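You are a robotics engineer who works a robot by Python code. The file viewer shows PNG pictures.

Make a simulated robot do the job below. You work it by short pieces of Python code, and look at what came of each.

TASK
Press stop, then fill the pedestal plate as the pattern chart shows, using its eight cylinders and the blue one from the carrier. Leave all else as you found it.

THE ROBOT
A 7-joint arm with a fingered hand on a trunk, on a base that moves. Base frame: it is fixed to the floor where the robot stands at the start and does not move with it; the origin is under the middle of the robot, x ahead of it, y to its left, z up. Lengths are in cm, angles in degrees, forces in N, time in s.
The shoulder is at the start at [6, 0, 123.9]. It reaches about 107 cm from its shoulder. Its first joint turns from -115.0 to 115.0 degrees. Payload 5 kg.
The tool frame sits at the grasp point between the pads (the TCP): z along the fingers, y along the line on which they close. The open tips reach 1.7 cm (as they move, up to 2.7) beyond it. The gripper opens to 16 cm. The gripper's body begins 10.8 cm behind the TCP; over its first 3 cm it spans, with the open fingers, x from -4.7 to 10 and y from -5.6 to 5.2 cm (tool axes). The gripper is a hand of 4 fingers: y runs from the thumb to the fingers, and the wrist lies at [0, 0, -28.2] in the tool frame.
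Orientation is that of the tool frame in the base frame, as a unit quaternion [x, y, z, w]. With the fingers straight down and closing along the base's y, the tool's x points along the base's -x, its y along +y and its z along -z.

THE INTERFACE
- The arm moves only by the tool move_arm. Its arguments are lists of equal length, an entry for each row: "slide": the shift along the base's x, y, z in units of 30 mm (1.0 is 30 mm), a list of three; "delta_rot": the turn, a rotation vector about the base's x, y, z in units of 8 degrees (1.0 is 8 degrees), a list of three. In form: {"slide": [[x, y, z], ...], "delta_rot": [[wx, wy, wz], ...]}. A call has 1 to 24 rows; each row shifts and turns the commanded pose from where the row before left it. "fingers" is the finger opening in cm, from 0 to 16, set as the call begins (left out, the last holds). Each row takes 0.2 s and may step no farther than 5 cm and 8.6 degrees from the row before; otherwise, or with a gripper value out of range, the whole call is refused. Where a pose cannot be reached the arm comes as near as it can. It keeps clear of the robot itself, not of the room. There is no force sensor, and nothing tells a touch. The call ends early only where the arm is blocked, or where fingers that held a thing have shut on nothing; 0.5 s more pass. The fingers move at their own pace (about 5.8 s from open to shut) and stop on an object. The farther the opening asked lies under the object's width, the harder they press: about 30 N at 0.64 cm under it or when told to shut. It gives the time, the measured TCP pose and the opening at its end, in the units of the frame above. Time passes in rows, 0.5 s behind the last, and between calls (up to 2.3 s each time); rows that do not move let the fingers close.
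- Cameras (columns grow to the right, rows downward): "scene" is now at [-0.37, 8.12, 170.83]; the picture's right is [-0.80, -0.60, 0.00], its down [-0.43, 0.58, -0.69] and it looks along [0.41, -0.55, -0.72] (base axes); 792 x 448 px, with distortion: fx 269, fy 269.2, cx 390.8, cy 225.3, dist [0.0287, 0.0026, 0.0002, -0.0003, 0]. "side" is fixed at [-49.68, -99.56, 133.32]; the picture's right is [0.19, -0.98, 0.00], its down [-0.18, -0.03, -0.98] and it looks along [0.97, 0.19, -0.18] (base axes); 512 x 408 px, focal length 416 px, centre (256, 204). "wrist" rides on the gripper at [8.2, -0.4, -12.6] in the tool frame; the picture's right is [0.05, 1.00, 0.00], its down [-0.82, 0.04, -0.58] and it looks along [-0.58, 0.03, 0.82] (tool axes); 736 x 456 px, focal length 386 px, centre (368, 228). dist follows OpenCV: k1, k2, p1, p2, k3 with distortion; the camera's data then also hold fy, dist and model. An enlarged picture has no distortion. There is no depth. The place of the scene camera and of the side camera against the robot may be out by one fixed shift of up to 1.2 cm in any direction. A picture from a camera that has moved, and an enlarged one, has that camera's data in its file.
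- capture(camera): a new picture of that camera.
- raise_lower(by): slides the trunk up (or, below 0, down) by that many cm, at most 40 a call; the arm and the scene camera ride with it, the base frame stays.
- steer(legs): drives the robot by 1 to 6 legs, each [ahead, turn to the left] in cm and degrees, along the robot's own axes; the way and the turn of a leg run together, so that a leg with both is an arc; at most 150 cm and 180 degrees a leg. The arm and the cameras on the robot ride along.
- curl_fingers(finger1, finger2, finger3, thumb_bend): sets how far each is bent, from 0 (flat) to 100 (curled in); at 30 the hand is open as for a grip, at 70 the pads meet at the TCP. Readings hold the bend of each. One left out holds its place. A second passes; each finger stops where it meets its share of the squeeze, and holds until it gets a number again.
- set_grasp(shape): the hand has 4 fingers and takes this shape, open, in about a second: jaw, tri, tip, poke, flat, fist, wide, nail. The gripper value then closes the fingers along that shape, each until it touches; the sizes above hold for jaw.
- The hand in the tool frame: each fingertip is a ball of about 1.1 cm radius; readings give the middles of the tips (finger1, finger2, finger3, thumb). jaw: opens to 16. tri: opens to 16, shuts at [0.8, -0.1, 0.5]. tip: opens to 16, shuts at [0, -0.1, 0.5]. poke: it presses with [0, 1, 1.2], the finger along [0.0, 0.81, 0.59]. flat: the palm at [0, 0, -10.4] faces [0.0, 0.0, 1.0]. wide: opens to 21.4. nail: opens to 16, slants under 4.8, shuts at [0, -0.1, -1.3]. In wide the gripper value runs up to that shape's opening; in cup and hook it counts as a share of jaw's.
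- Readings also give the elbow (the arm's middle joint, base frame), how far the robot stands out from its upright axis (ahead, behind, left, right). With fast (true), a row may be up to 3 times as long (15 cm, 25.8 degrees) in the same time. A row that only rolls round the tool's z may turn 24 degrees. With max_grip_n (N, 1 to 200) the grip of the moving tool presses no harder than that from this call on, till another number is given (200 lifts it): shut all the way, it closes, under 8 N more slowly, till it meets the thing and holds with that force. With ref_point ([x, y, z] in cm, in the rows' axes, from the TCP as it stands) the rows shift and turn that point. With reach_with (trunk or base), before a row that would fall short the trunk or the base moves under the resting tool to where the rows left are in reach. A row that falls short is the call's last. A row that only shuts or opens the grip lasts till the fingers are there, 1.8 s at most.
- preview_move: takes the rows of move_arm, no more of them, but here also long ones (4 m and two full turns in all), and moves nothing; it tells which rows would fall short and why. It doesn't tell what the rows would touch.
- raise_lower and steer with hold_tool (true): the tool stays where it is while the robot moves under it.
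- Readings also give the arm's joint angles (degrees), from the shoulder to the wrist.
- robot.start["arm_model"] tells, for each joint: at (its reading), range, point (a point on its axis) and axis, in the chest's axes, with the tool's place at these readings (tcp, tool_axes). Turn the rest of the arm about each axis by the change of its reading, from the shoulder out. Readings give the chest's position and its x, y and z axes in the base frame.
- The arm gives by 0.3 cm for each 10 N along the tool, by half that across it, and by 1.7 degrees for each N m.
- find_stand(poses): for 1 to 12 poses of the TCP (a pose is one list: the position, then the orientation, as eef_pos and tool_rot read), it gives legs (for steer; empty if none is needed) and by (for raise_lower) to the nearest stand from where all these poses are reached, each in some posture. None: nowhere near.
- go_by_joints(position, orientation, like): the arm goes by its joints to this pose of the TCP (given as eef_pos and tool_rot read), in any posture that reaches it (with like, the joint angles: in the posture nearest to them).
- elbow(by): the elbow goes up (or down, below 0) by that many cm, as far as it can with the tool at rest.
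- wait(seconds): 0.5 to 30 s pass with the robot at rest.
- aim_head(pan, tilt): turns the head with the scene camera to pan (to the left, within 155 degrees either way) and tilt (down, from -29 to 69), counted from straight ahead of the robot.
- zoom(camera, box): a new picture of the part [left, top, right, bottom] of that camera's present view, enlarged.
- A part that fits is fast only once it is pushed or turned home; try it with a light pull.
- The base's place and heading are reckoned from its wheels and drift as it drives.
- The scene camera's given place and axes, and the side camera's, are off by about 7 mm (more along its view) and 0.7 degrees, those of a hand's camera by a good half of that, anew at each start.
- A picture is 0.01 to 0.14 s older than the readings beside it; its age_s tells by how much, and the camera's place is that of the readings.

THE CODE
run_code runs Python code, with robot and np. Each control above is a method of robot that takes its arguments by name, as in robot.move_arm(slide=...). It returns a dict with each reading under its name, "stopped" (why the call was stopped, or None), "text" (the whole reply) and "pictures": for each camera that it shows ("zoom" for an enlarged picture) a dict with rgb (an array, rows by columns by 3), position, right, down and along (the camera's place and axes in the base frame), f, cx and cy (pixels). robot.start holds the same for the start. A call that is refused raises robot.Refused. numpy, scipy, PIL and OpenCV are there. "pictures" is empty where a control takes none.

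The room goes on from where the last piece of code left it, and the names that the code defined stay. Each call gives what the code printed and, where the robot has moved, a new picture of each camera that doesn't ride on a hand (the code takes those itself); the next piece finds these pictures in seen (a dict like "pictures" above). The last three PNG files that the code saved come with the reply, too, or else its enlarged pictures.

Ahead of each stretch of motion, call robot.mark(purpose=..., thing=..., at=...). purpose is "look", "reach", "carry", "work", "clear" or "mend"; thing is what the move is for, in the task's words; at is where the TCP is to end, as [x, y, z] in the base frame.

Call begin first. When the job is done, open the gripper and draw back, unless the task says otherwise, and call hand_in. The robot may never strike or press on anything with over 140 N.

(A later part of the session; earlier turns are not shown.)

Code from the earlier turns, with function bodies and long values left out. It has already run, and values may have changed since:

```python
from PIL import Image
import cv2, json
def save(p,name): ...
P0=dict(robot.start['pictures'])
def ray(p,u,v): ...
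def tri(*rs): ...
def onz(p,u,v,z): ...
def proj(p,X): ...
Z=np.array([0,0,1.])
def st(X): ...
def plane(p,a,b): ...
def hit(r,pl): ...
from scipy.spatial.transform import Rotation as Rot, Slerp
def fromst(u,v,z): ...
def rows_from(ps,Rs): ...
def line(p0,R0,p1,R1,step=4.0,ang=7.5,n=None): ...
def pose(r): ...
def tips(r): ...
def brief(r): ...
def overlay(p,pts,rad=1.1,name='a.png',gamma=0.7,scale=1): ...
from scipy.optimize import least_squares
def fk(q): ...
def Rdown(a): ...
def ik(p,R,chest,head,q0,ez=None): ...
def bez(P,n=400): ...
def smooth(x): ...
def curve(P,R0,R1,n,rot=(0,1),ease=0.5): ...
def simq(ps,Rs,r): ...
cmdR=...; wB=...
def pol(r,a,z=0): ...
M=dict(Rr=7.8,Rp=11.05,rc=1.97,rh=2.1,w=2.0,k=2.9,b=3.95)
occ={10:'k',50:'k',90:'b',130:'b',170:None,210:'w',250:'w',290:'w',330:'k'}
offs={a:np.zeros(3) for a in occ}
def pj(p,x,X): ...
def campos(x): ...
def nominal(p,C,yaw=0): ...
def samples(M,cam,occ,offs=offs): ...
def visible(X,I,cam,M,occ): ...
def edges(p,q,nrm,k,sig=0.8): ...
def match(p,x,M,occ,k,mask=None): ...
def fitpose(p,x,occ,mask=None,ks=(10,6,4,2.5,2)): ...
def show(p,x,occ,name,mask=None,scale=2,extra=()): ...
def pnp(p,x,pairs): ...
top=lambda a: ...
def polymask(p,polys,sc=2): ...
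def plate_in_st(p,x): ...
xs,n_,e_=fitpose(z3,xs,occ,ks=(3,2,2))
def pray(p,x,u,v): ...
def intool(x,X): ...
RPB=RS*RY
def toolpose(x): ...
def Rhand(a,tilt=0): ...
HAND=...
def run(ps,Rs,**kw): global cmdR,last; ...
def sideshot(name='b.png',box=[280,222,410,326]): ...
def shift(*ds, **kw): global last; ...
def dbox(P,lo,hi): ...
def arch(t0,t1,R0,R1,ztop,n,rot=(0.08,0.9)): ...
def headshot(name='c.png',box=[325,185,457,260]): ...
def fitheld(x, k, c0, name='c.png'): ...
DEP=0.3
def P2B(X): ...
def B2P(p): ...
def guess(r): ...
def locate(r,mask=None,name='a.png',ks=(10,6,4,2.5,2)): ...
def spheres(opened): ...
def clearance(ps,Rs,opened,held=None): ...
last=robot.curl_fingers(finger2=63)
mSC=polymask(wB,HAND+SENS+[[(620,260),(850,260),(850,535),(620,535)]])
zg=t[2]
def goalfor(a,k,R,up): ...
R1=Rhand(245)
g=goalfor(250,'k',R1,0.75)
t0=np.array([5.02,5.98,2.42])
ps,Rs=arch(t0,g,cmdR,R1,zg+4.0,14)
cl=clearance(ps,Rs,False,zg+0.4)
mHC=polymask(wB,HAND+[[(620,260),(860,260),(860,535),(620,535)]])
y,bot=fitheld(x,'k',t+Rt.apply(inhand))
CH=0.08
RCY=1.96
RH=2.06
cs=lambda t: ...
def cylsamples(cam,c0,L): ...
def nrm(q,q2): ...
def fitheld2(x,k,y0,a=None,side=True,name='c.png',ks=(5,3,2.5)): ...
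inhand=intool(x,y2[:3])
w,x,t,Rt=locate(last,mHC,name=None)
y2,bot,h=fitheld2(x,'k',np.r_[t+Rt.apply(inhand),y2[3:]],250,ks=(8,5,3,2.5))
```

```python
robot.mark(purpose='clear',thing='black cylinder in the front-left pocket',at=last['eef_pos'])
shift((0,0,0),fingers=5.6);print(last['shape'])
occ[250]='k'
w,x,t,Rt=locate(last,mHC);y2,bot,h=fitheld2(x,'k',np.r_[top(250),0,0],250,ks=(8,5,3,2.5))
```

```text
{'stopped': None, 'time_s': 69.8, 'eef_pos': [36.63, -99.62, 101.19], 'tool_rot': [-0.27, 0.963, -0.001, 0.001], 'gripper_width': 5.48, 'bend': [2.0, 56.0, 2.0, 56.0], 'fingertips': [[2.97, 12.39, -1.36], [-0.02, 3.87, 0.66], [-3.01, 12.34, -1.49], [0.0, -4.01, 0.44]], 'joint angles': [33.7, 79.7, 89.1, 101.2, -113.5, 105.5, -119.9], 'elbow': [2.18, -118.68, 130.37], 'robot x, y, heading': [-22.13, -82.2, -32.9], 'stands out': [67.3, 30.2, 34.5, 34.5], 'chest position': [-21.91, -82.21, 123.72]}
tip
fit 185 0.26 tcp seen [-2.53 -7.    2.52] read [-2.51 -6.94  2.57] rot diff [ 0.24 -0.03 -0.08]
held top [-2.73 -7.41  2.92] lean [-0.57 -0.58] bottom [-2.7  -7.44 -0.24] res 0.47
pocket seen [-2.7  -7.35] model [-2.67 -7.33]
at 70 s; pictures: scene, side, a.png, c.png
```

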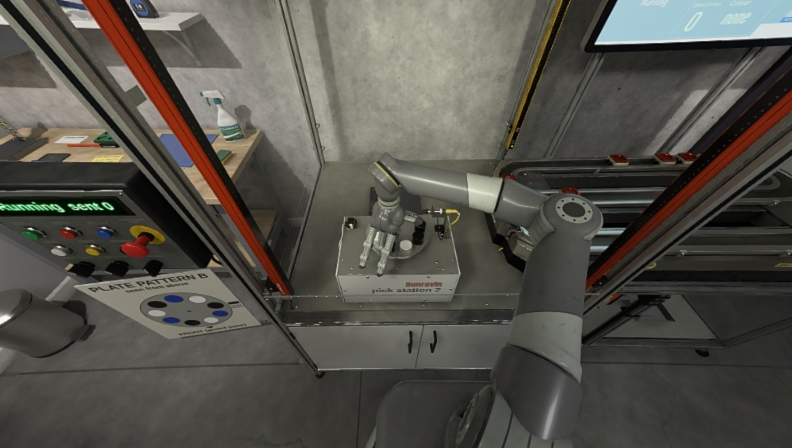

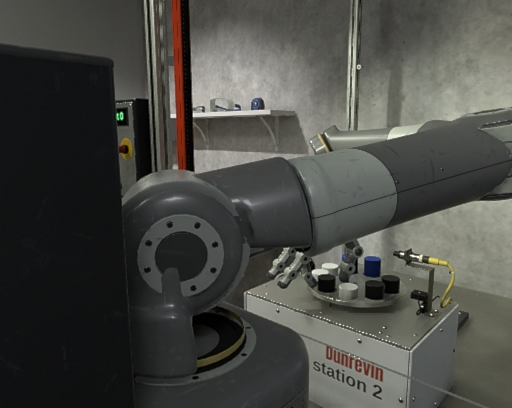

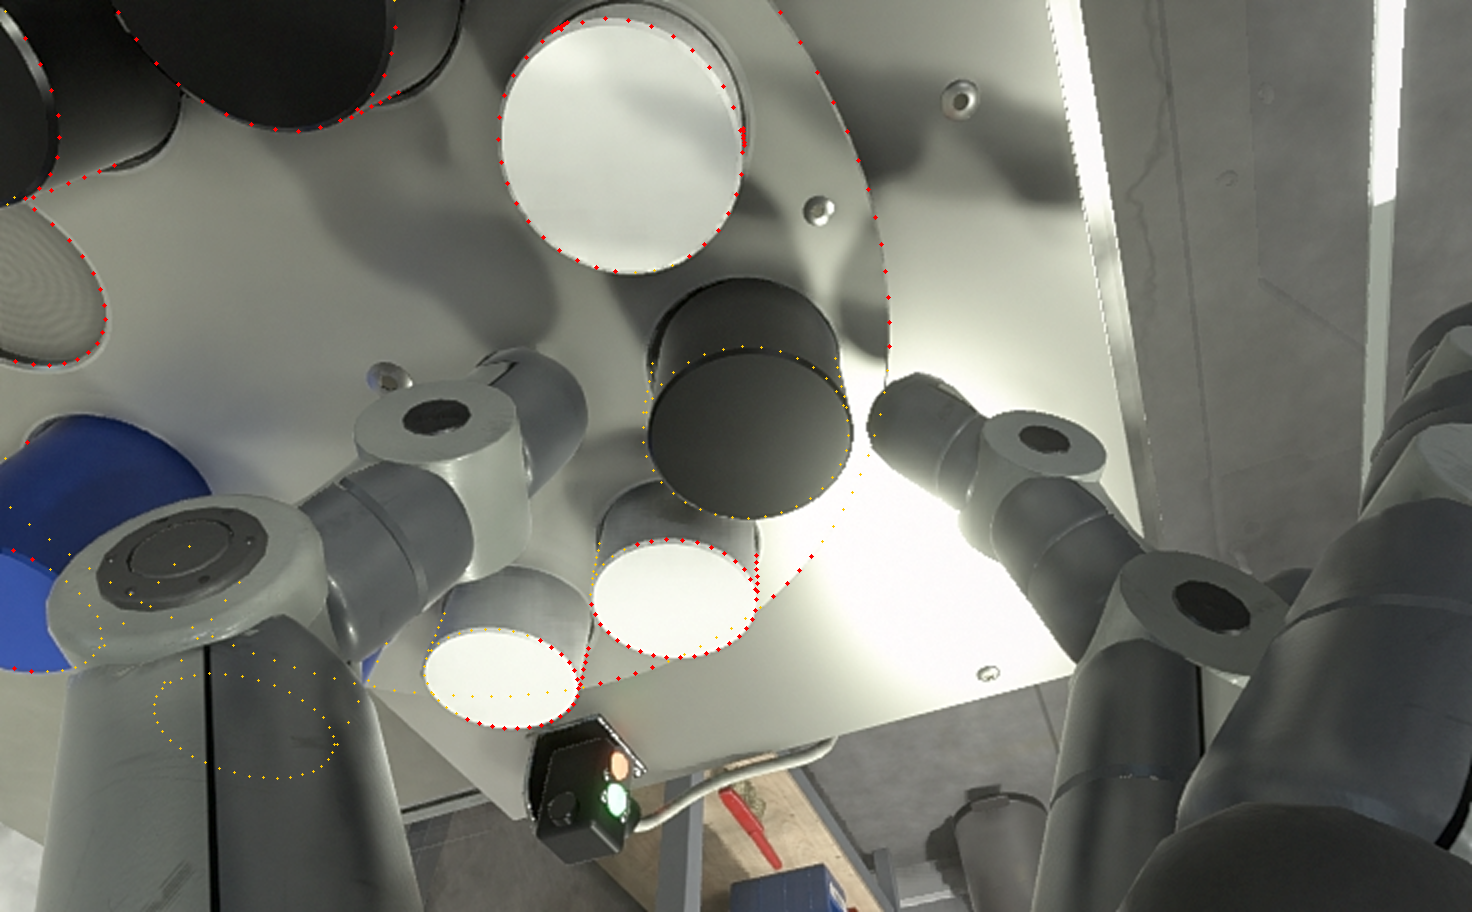

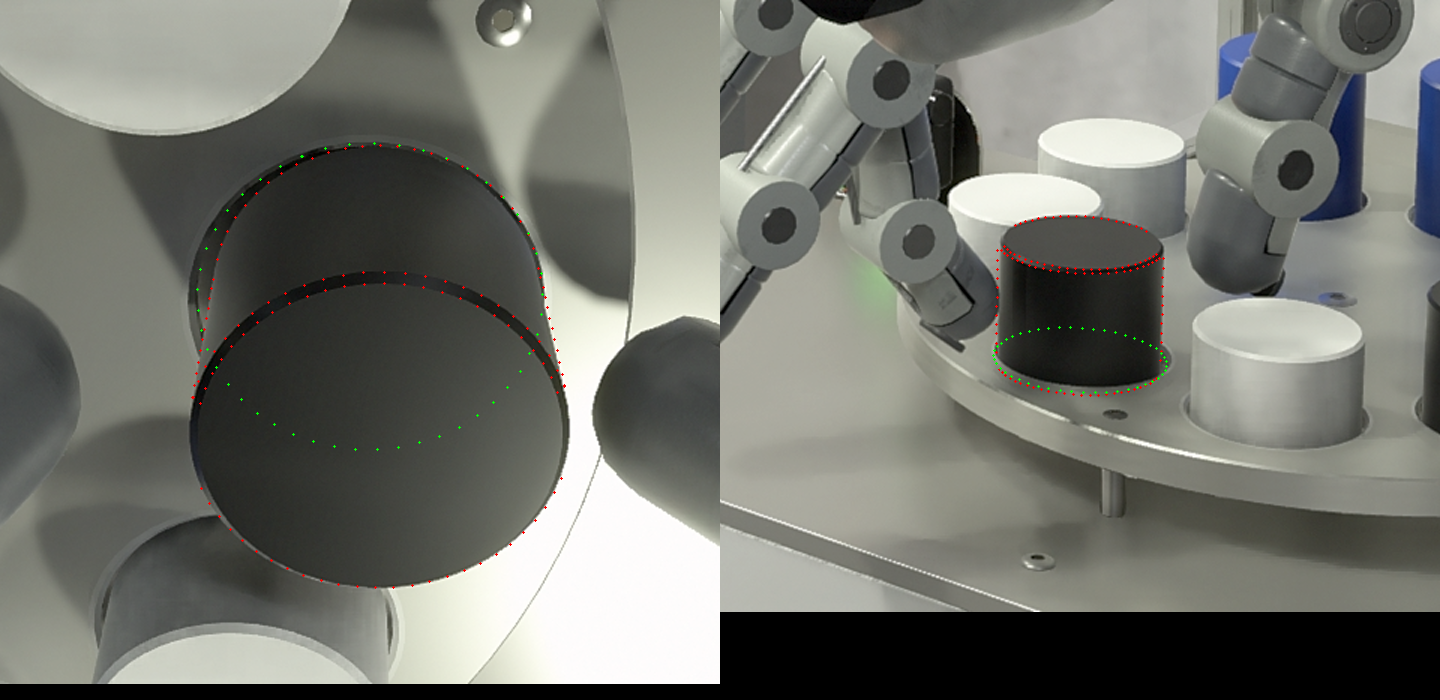

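```python
offs[250]=np.array([-0.05,-0.08,0])
occ[210]=None
for tl in (0,3,5):
    for a_ in (205,212,218,224,230):
        P=P2B(pol(M['Rr'],50,1.76+3.04*np.radians(tl)));cl=clearance([P,P],[Rhand(a_,tl)]*2,True);print(tl,a_,cl)
occ[210]='w'
```

```text
0 205 {10: 3.09, 90: 0.71, 130: -0.76, 170: -0.17, 250: 2.79, 290: 5.55, 330: 5.99, 'left': 6.46, 'sensor': 2.22}
0 212 {10: 3.38, 90: 1.17, 130: -0.35, 170: -0.2, 250: 1.42, 290: 4.39, 330: 5.23, 'left': 6.85, 'sensor': 2.36}
0 218 {10: 3.04, 90: 1.56, 130: 0.58, 170: -0.2, 250: 0.45, 290: 3.43, 330: 4.61, 'left': 7.47, 'sensor': 2.31}
0 224 {10: 2.69, 90: 1.95, 130: 1.58, 170: -0.02, 250: -0.12, 290: 2.17, 330: 3.88, 'left': 8.32, 'sensor': 2.26}
0 230 {10: 2.32, 90: 2.32, 130: 2.6, 170: 0.96, 250: -0.05, 290: 0.96, 330: 2.95, 'left': 9.35, 'sensor': 2.26}
3 205 {10: 3.07, 90: 0.71, 130: -0.08, 170: 0.62, 250: 2.92, 290: 5.79, 330: 6.18, 'left': 6.75, 'sensor': 2.14}
3 212 {10: 3.39, 90: 1.17, 130: 0.11, 170: 0.59, 250: 1.63, 290: 4.71, 330: 5.48, 'left': 7.13, 'sensor': 2.37}
3 218 {10: 3.05, 90: 1.57, 130: 0.82, 170: 0.59, 250: 0.77, 290: 3.63, 330: 4.91, 'left': 7.72, 'sensor': 2.39}
3 224 {10: 2.7, 90: 1.96, 130: 1.72, 170: 0.7, 250: 0.33, 290: 2.46, 330: 4.06, 'left': 8.54, 'sensor': 2.38}
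3 230 {10: 2.33, 90: 2.33, 130: 2.66, 170: 1.41, 250: 0.39, 290: 1.41, 330: 3.19, 'left': 9.54, 'sensor': 2.38}
5 205 {10: 3.06, 90: 0.71, 130: 0.07, 170: 1.14, 250: 3.09, 290: 5.97, 330: 6.31, 'left': 7.0, 'sensor': 2.13}
5 212 {10: 3.4, 90: 1.17, 130: 0.49, 170: 1.12, 250: 1.88, 290: 4.94, 330: 5.65, 'left': 7.36, 'sensor': 2.41}
5 218 {10: 3.06, 90: 1.57, 130: 1.07, 170: 1.12, 250: 1.13, 290: 3.83, 330: 5.07, 'left': 7.93, 'sensor': 2.44}
5 224 {10: 2.71, 90: 1.96, 130: 1.87, 170: 1.2, 250: 0.77, 290: 2.73, 330: 4.21, 'left': 8.72, 'sensor': 2.44}
5 230 {10: 2.34, 90: 2.34, 130: 2.77, 170: 1.79, 250: 0.83, 290: 1.79, 330: 3.39, 'left': 9.7, 'sensor': 2.44}
at 70 s; pictures: none, as the robot has not moved
```

```python
R1=Rhand(219,4);g=pol(M['Rr'],210,1.93)-pol(0.04,219)
t0=t.copy();a_=t0+pol(0.35,245)
ps,Rs=curve([P2B(X) for X in (t0,np.r_[a_[:2],6.4],np.r_[a_[:2],6.4],np.r_[g[:2],6.0],np.r_[g[:2],6.0],g)],cmdR,R1,11,rot=(0.2,0.8),ease=0.7)
cl=clearance(ps,Rs,True);print(cl);assert min(cl.values())>0.25
robot.mark(purpose='reach',thing='white cylinder at the left front of the plate',at=P2B(g).round(1).tolist())
run(ps,Rs);print('goal',g)
w,x,t,Rt=locate(last);sC=sideshot();print('top in tool',intool(x,top(210)))
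```

```text
{10: 5.56, 90: 4.0, 130: 3.46, 170: 1.59, 210: 0.68, 250: 0.39, 290: 1.99, 330: 4.01, 'left': 8.96, 'sensor': 5.99}
{'stopped': None, 'time_s': 72.3, 'eef_pos': [41.65, -97.71, 100.57], 'tool_rot': [-0.048, 0.998, 0.032, -0.001], 'gripper_width': 5.48, 'bend': [2.0, 56.0, 2.0, 56.0], 'fingertips': [[2.96, 12.36, -1.44], [-0.02, 3.87, 0.66], [-3.01, 12.34, -1.49], [0.0, -4.01, 0.44]], 'joint angles': [26.8, 83.4, 89.9, 90.3, -114.2, 107.1, -98.8], 'elbow': [6.14, -116.25, 128.55], 'robot x, y, heading': [-22.13, -82.2, -32.9], 'stands out': [69.3, 30.2, 34.5, 34.5], 'chest position': [-21.98, -82.12, 123.85]}
goal [-6.72 -3.87  1.93]
fit 144 0.24 tcp seen [-6.73 -3.89  2.03] read [-6.78 -3.88  1.96] rot diff [ 0.2  -0.25  0.01]
top in tool [-0.    0.03 -0.11]
at 72 s; pictures: scene, side, a.png, b.png
```

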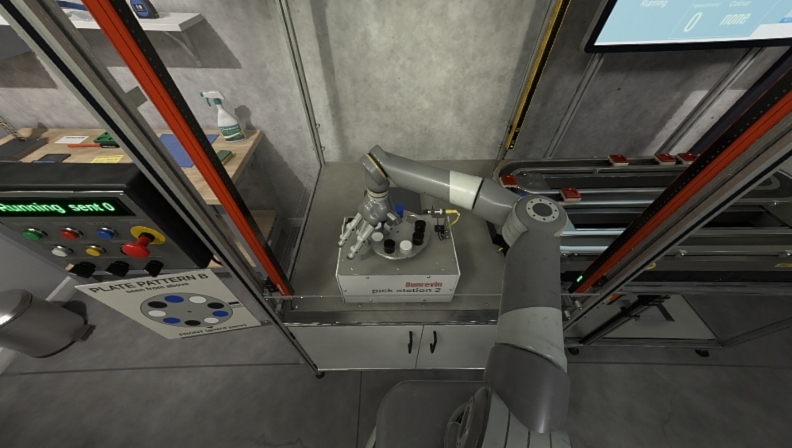

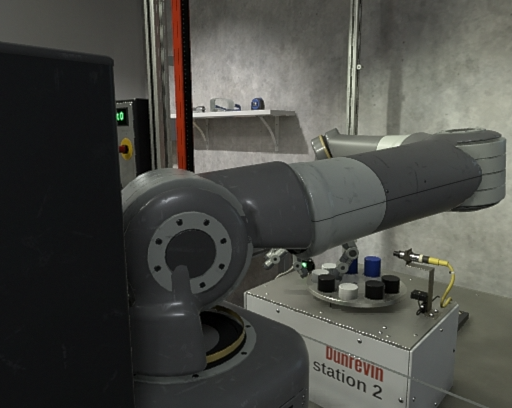

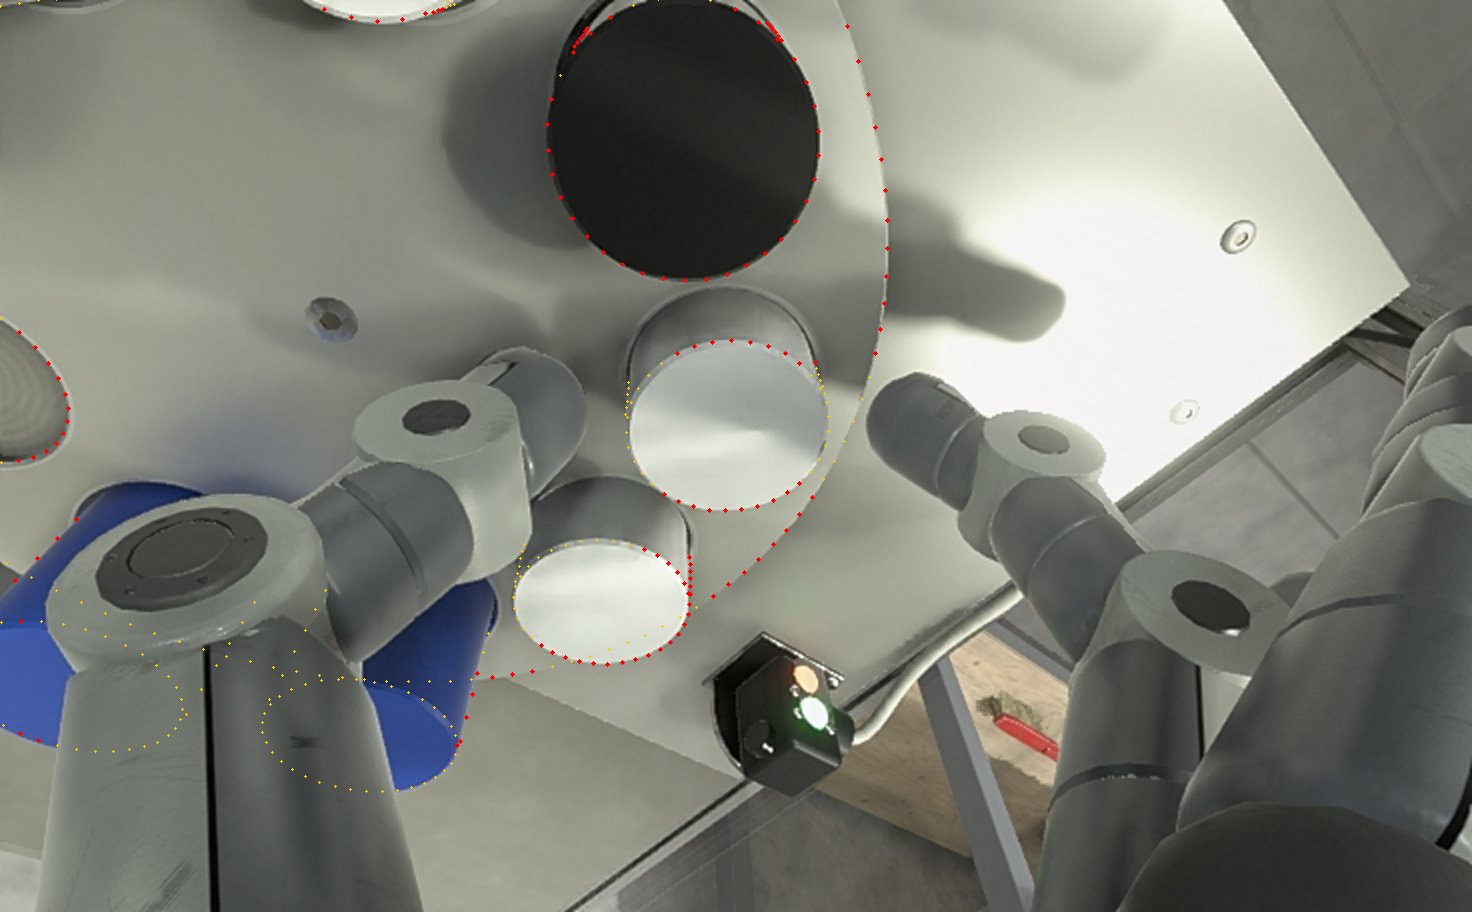

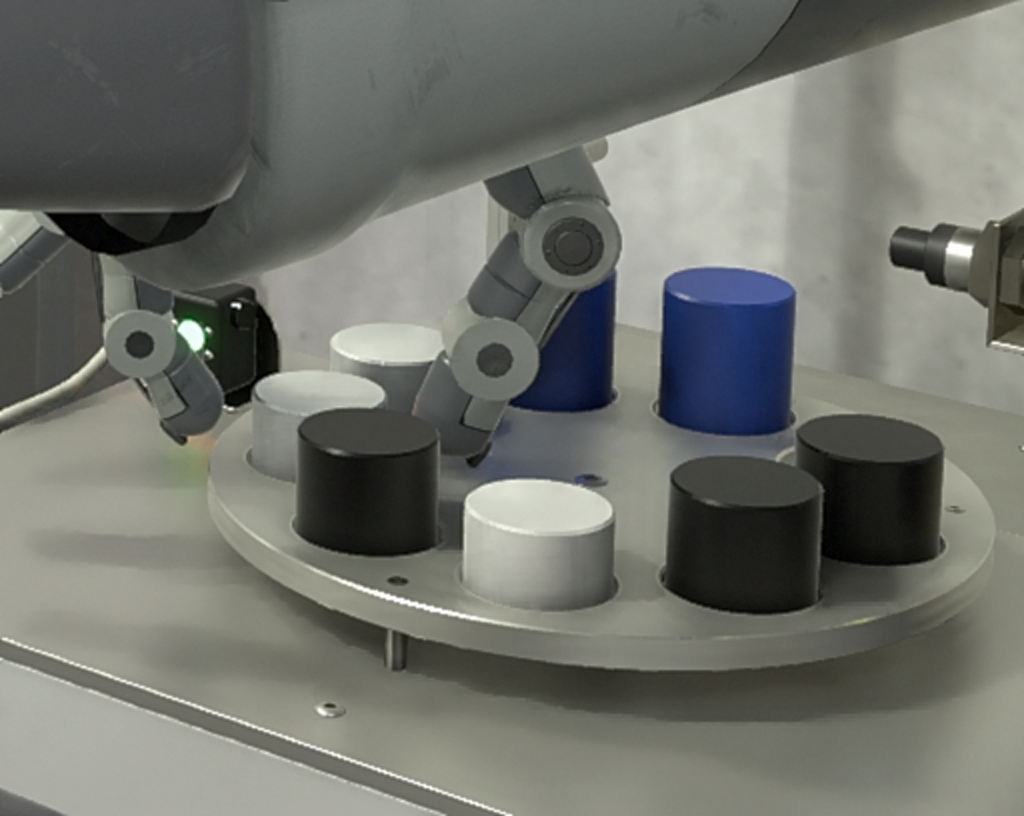

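```python
shift((0,0,0),fingers=3.55,max_grip_n=10)
w,x,t,Rt=locate(last,mHC,name=None);y2,bot,h=fitheld2(x,'w',np.r_[top(210),0,0],None,side=False,ks=(8,5,3,2.5))
```

```text
{'stopped': None, 'time_s': 73.6, 'eef_pos': [41.65, -97.71, 100.53], 'tool_rot': [-0.049, 0.998, 0.032, -0.002], 'gripper_width': 3.73, 'bend': [6.0, 62.0, 7.0, 60.0], 'fingertips': [[3.0, 11.87, -1.08], [-0.06, 2.67, 0.67], [-2.98, 11.69, -0.82], [-0.04, -3.07, 0.35]], 'joint angles': [26.8, 83.4, 89.9, 90.4, -114.2, 107.1, -98.8], 'elbow': [6.33, -116.37, 128.43], 'robot x, y, heading': [-22.13, -82.2, -32.9], 'stands out': [69.3, 30.2, 34.5, 34.5], 'chest position': [-21.98, -82.12, 123.85]}
fit 118 0.37 tcp seen [-6.72 -3.9   1.97] read [-6.78 -3.88  1.92] rot diff [ 0.37 -0.16 -0.03]
held top [-6.7  -3.78  2.1 ] lean [-0.32  0.76] bottom [-6.73 -3.8  -0.33] res 0.24
at 74 s; pictures: scene, side, c.png
```

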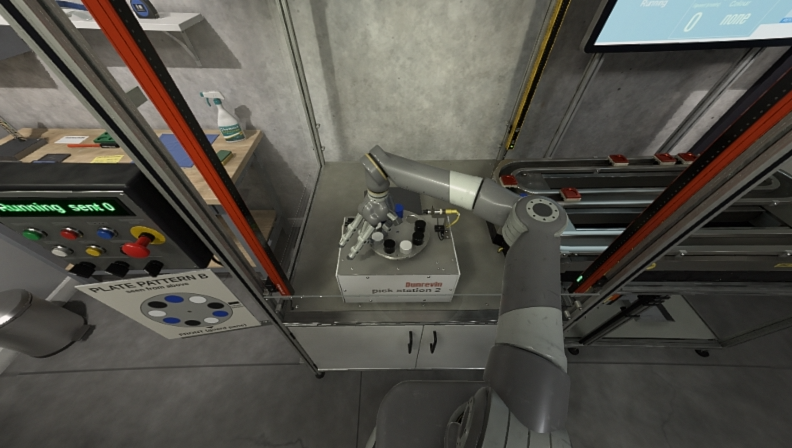

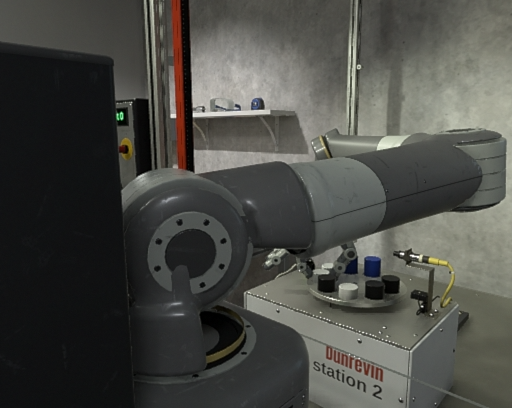

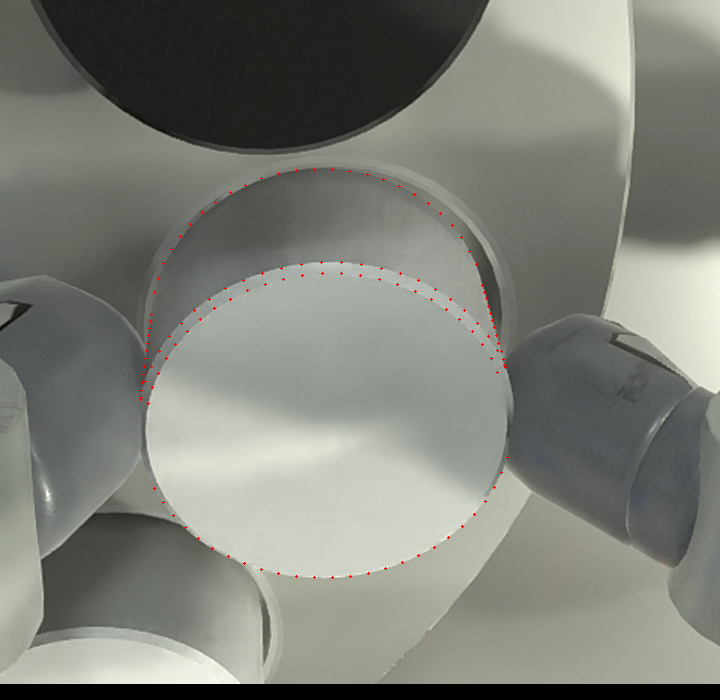

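```python
last=robot.curl_fingers(finger1=0,finger3=0);brief(last)
w,x,t,Rt=locate(last,mHC,name=None);y2,bot,h=fitheld2(x,'w',y2,None,side=False,ks=(8,5,3,2.5))
ft=np.array(last['fingertips']);assert np.linalg.norm(ft[1]-ft[3])<6.05
zg=t[2];inhand=intool(x,y2[:3]);print('top in tool',inhand)
occ[210]=None;occ[50]='x'
g=goalfor(50,'w',cmdR,0.6)
ps,Rs=arch(t,g,cmdR,cmdR,zg+4.2,14)
cl=clearance(ps,Rs,False,zg+0.4);print(cl);assert min(cl.values())>0.4
robot.mark(purpose='carry',thing='white cylinder to the back-right pocket',at=P2B(g-Z*.6).round(1).tolist())
run(ps+ps[-1:],Rs+Rs[-1:]);print('goal',g)
w,x,t,Rt=locate(last,mSC);y2,bot,h=fitheld2(x,'w',np.r_[t+Rt.apply(inhand),y2[3:]],50,side=False,ks=(10,6,4,3,2.5));print('rigid',t+Rt.apply(inhand));sC=sideshot()
```

```text
{'stopped': None, 'time_s': 74.6, 'eef_pos': [41.65, -97.71, 100.54], 'tool_rot': [-0.049, 0.998, 0.032, -0.002], 'gripper_width': 13.03, 'bend': [13.0, 62.0, 6.0, 60.0], 'fingertips': [[3.07, 11.0, -0.36], [-0.06, 2.67, 0.67], [-2.99, 12.05, -1.14], [0.0, -3.24, 0.4]], 'joint angles': [26.8, 83.4, 89.9, 90.4, -114.2, 107.1, -98.8], 'elbow': [6.33, -116.37, 128.43], 'robot x, y, heading': [-22.12, -82.21, -32.9], 'stands out': [69.3, 30.2, 34.5, 34.5], 'chest position': [-21.98, -82.12, 123.85]}
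fit 117 0.27 tcp seen [-6.73 -3.9   1.97] read [-6.78 -3.88  1.93] rot diff [ 0.39 -0.12 -0.04]
held top [-6.67 -3.75  2.13] lean [-0.89  1.62] bottom [-6.74 -3.78 -0.31] res 0.27
top in tool [-0.08 -0.13 -0.16]
max step 1.9194102673130695 0.0
{10: 1.26, 90: 0.8, 130: 1.49, 170: 0.48, 250: 1.33, 290: 3.06, 330: 4.77, 'left': 7.77, 'sensor': 2.9}
{'stopped': None, 'time_s': 77.7, 'eef_pos': [43.38, -113.23, 101.08], 'tool_rot': [-0.046, 0.998, 0.032, -0.002], 'gripper_width': 13.03, 'bend': [13.0, 62.0, 5.0, 60.0], 'fingertips': [[3.07, 11.0, -0.36], [-0.06, 2.67, 0.67], [-3.04, 12.06, -1.06], [0.0, -3.24, 0.4]], 'joint angles': [30.4, 81.4, 86.2, 72.8, -111.2, 107.6, -120.1], 'elbow': [4.13, -117.82, 129.3], 'robot x, y, heading': [-22.13, -82.2, -32.9], 'stands out': [78.7, 30.2, 34.5, 34.5], 'chest position': [-21.86, -82.16, 123.71]}
goal [4.96 5.82 2.59]
fit 129 0.5 tcp seen [5.02 5.76 2.52] read [4.91 5.91 2.46] rot diff [ 0.31  0.07 -0.28]
held top [5.1  5.92 2.7 ] lean [-1.14  1.56] bottom [5.03 5.87 0.26] res 0.38
pocket seen [5.07 6.03] model [5.01 5.98]
rigid [5.08 5.91 2.67]
at 78 s; pictures: scene, side, a.png, c.png, b.png
```

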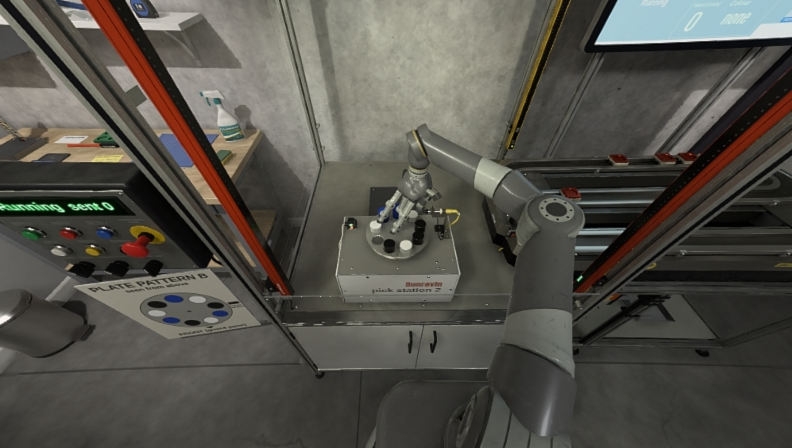

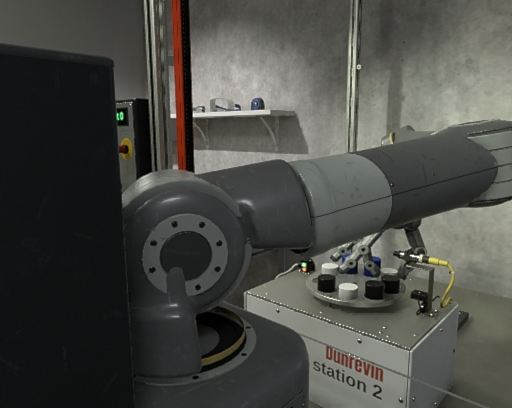

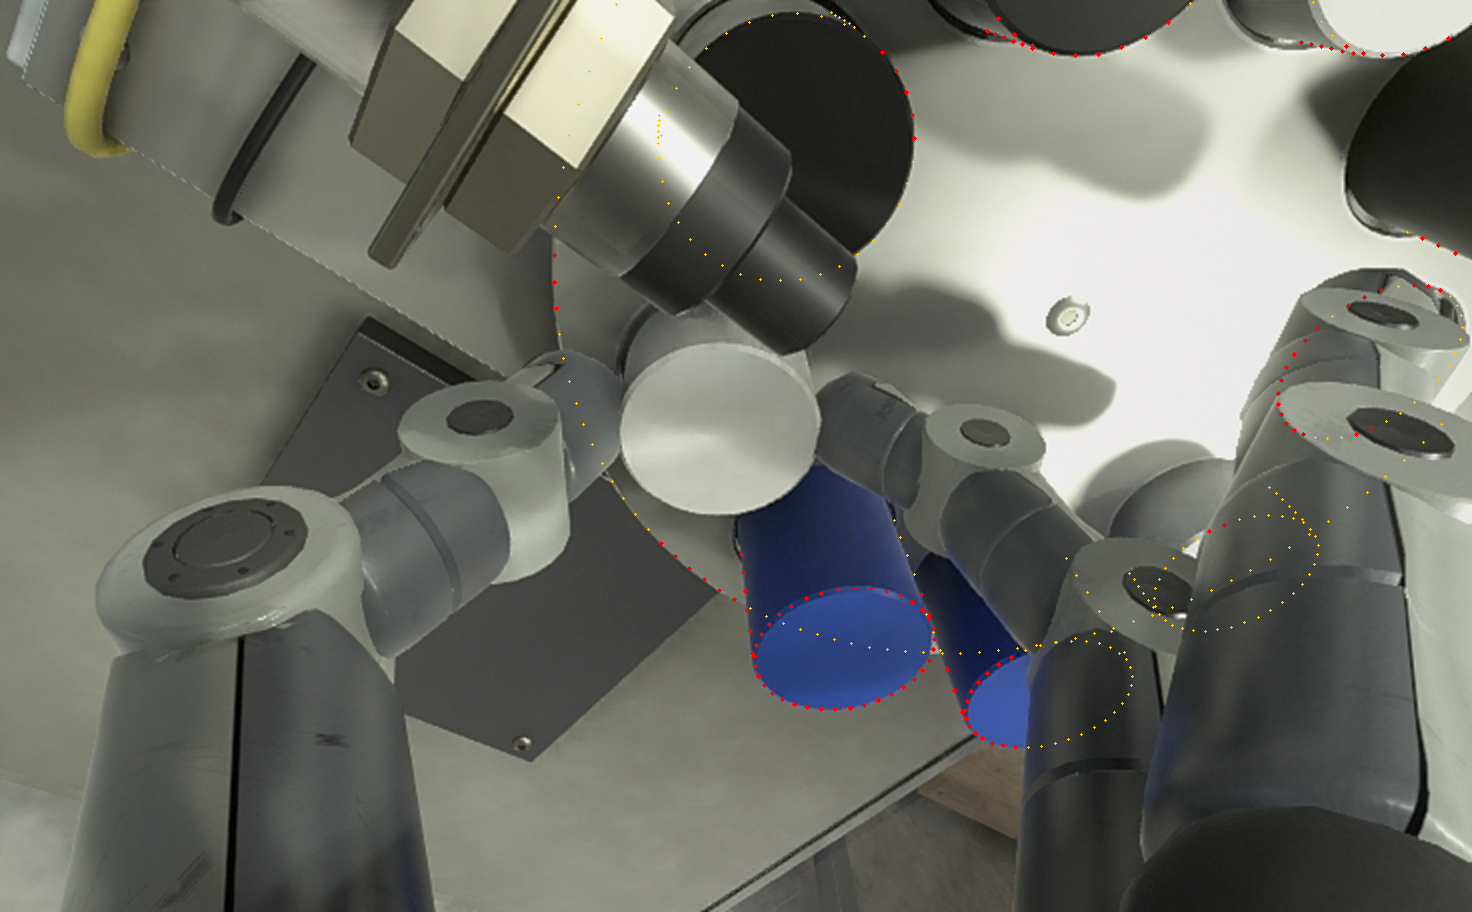

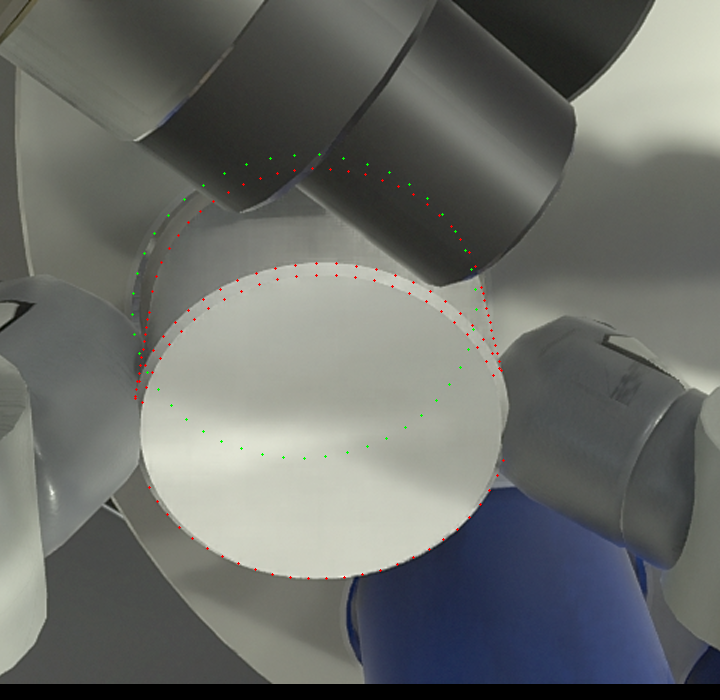

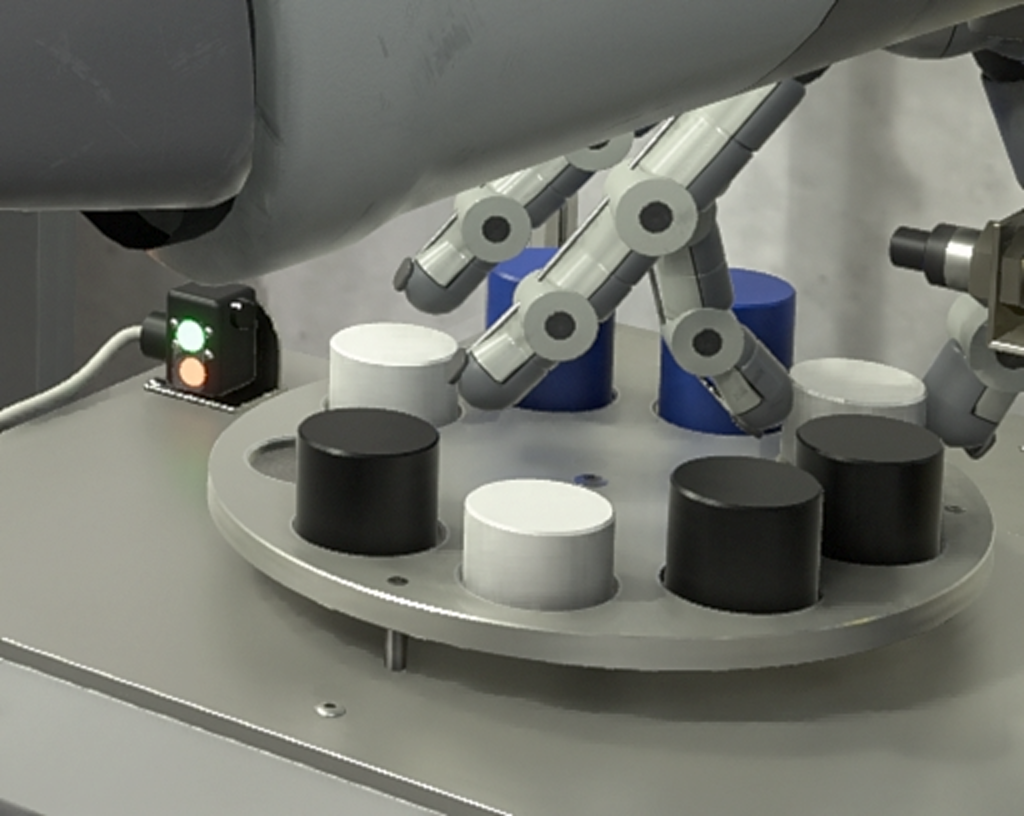

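```python
F1=[[(1225,430),(1300,265),(1472,255),(1472,912),(1130,912)]]
SENS2=[[(340,0),(680,0),(800,150),(870,280),(810,365),(660,320),(540,240),(370,280)]]
mS2=polymask(wB,HAND+SENS2+F1+[[(610,260),(850,260),(850,530),(610,530)]])
w,x,t,Rt=locate(last,mS2);y2,bot,h=fitheld2(x,'w',y2,None,side=False);print('rigid',t+Rt.apply(inhand))
y3,bot3,h=fitheld2(x,'w',y2,50,side=True)
print(t+Rt.apply(np.array(last['fingertips'])))
```

```text
fit 127 0.34 tcp seen [5.02 5.77 2.57] read [4.91 5.91 2.46] rot diff [ 0.03 -0.17 -0.09]
held top [5.09 5.93 2.74] lean [-1.35  1.4 ] bottom [5.03 5.87 0.3 ] res 0.31
rigid [5.07 5.92 2.72]
held top [5.09 5.93 2.73] lean [-1.15  1.57] bottom [5.02 5.88 0.29] res 0.34
pocket seen [5.   5.99] model [5.01 5.98]
[[-1.6  -3.49  3.62]
 [ 2.87  4.12  2.07]
 [-6.22  0.64  4.36]
 [ 7.52  7.78  1.97]]
at 78 s; pictures: a.png, c.png
```

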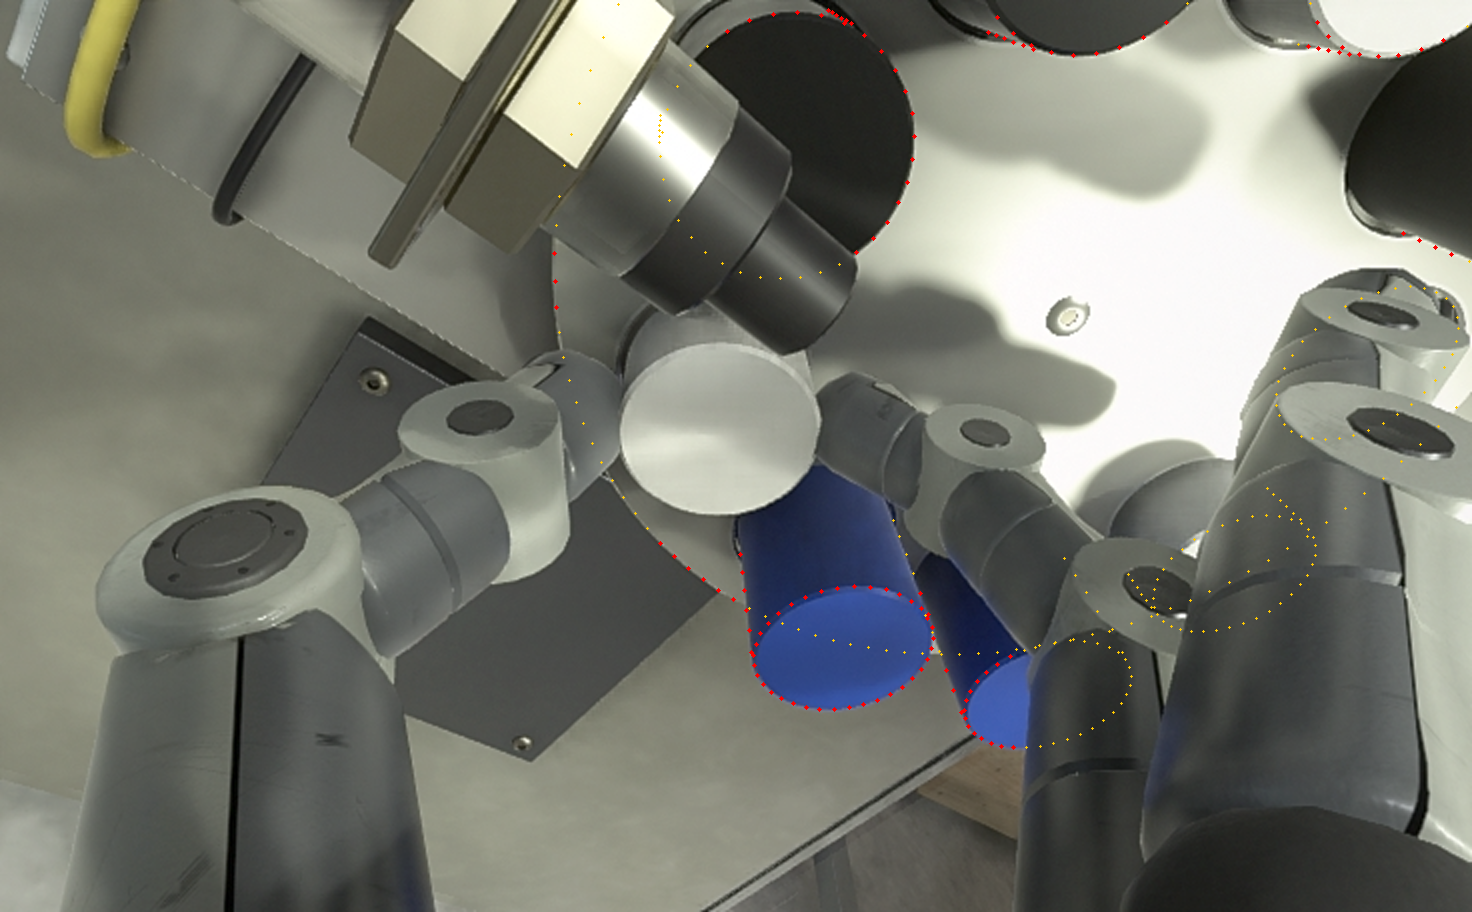

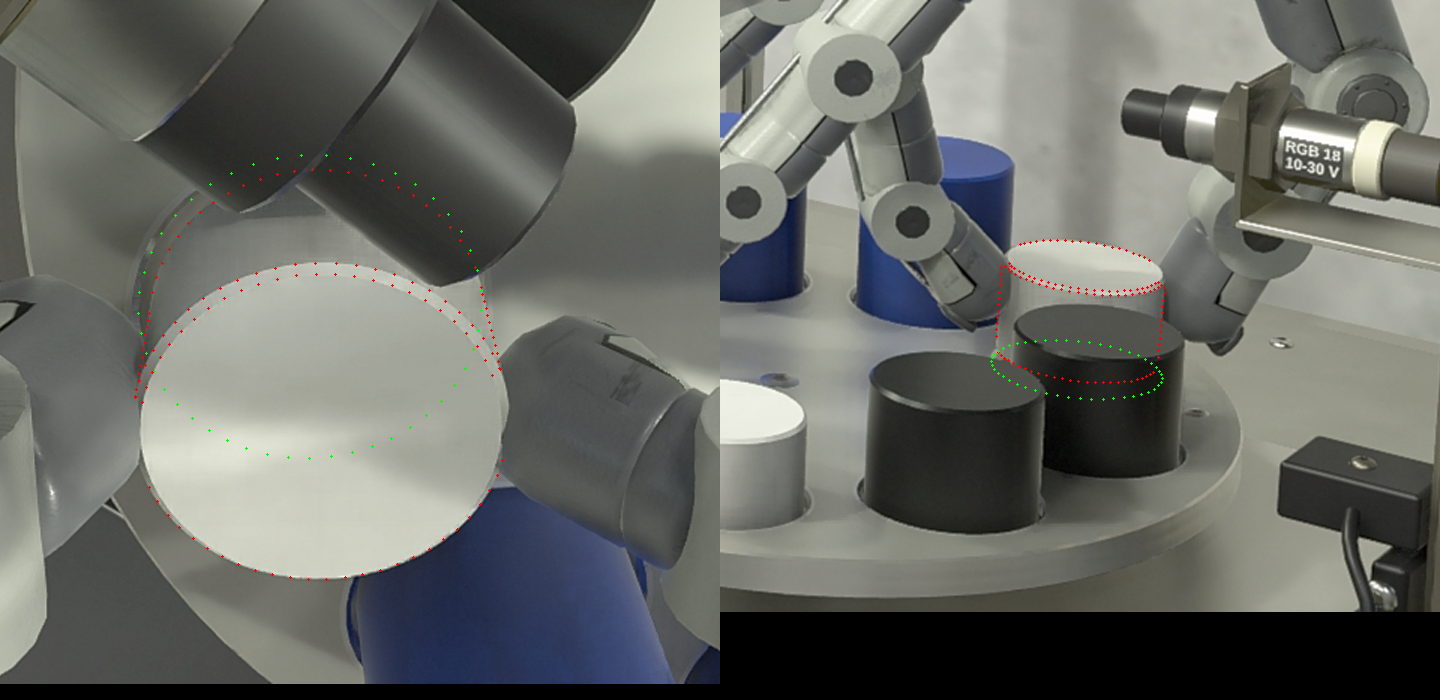

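```python
inhand=intool(x,y3[:3])
shift((0.01,0.12,-0.03),(0,0,-0.17),(0,0,-0.22),(0,0,-0.2))
w,x,t,Rt=locate(last,mS2,name=None);y2,bot,h=fitheld2(x,'w',np.r_[t+Rt.apply(inhand),y3[3:]],None,ks=(8,5,3,2.5));print(top(170)[2])
```

```text
{'stopped': None, 'time_s': 78.9, 'eef_pos': [43.38, -113.31, 100.62], 'tool_rot': [-0.047, 0.998, 0.032, -0.001], 'gripper_width': 12.98, 'bend': [13.0, 62.0, 5.0, 60.0], 'fingertips': [[3.07, 11.0, -0.36], [-0.06, 2.67, 0.67], [-3.04, 12.06, -1.06], [0.0, -3.1, 0.42]], 'joint angles': [30.2, 81.6, 85.8, 72.5, -111.2, 107.1, -120.1], 'elbow': [3.83, -117.9, 128.76], 'robot x, y, heading': [-22.12, -82.21, -32.9], 'stands out': [78.8, 30.2, 34.5, 34.5], 'chest position': [-21.89, -82.14, 123.72]}
fit 121 0.26 tcp seen [5.02 5.9  2.09] read [4.97 5.95 2.01] rot diff [-0.03 -0.19 -0.1 ]
held top [5.03 6.03 2.31] lean [-1.64 -2.36] bottom [ 5.13  5.96 -0.12] res 0.62
2.136407272366501
at 79 s; pictures: scene, side, c.png
```

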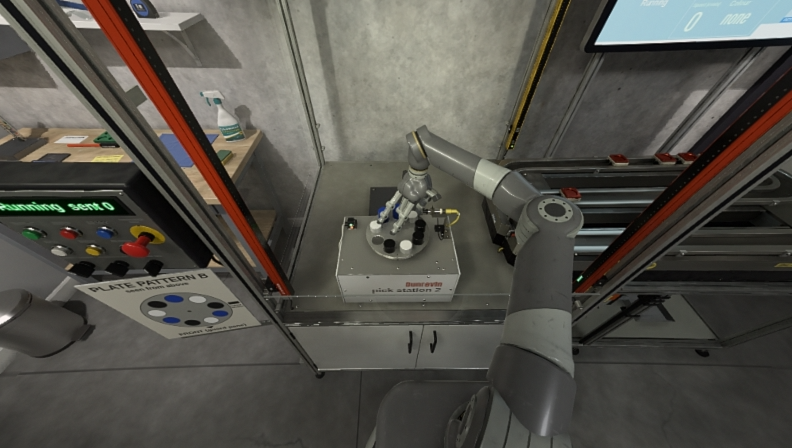

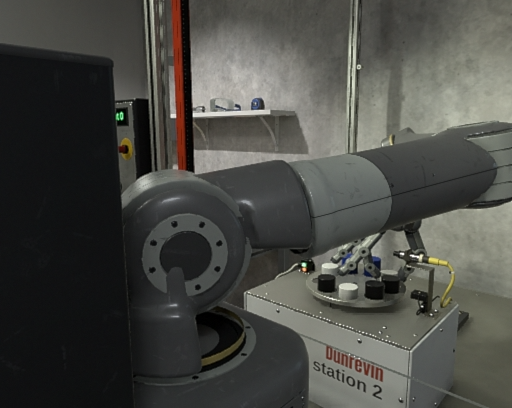

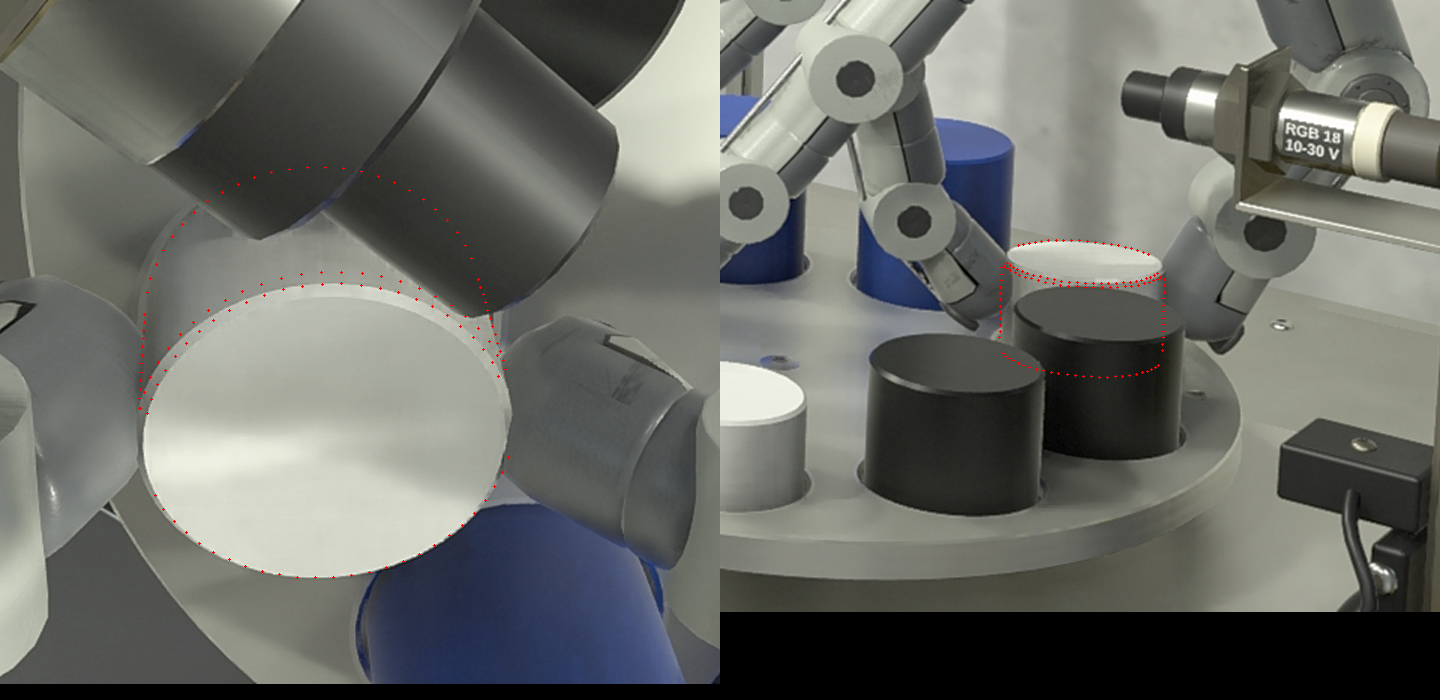

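```python
y2,bot,h=fitheld2(x,'w',np.r_[4.99,6.08,2.3,-5,-4.5],50,ks=(6,4,3,2.5))
gD=headshot('b.png',box=[345,180,477,255])
zz=robot.zoom(camera='wrist',box=[280,130,440,230])['pictures']['zoom'];overlay(zz,[],name='a.png',gamma=1.0,scale=2)
```

```text
held top [5.01 6.09 2.33] lean [-4.14 -3.31] bottom [ 5.15  5.92 -0.09] res 0.39
pocket seen [5.05 6.01] model [5.01 5.98]
at 79 s; pictures: c.png, b.png, a.png
```

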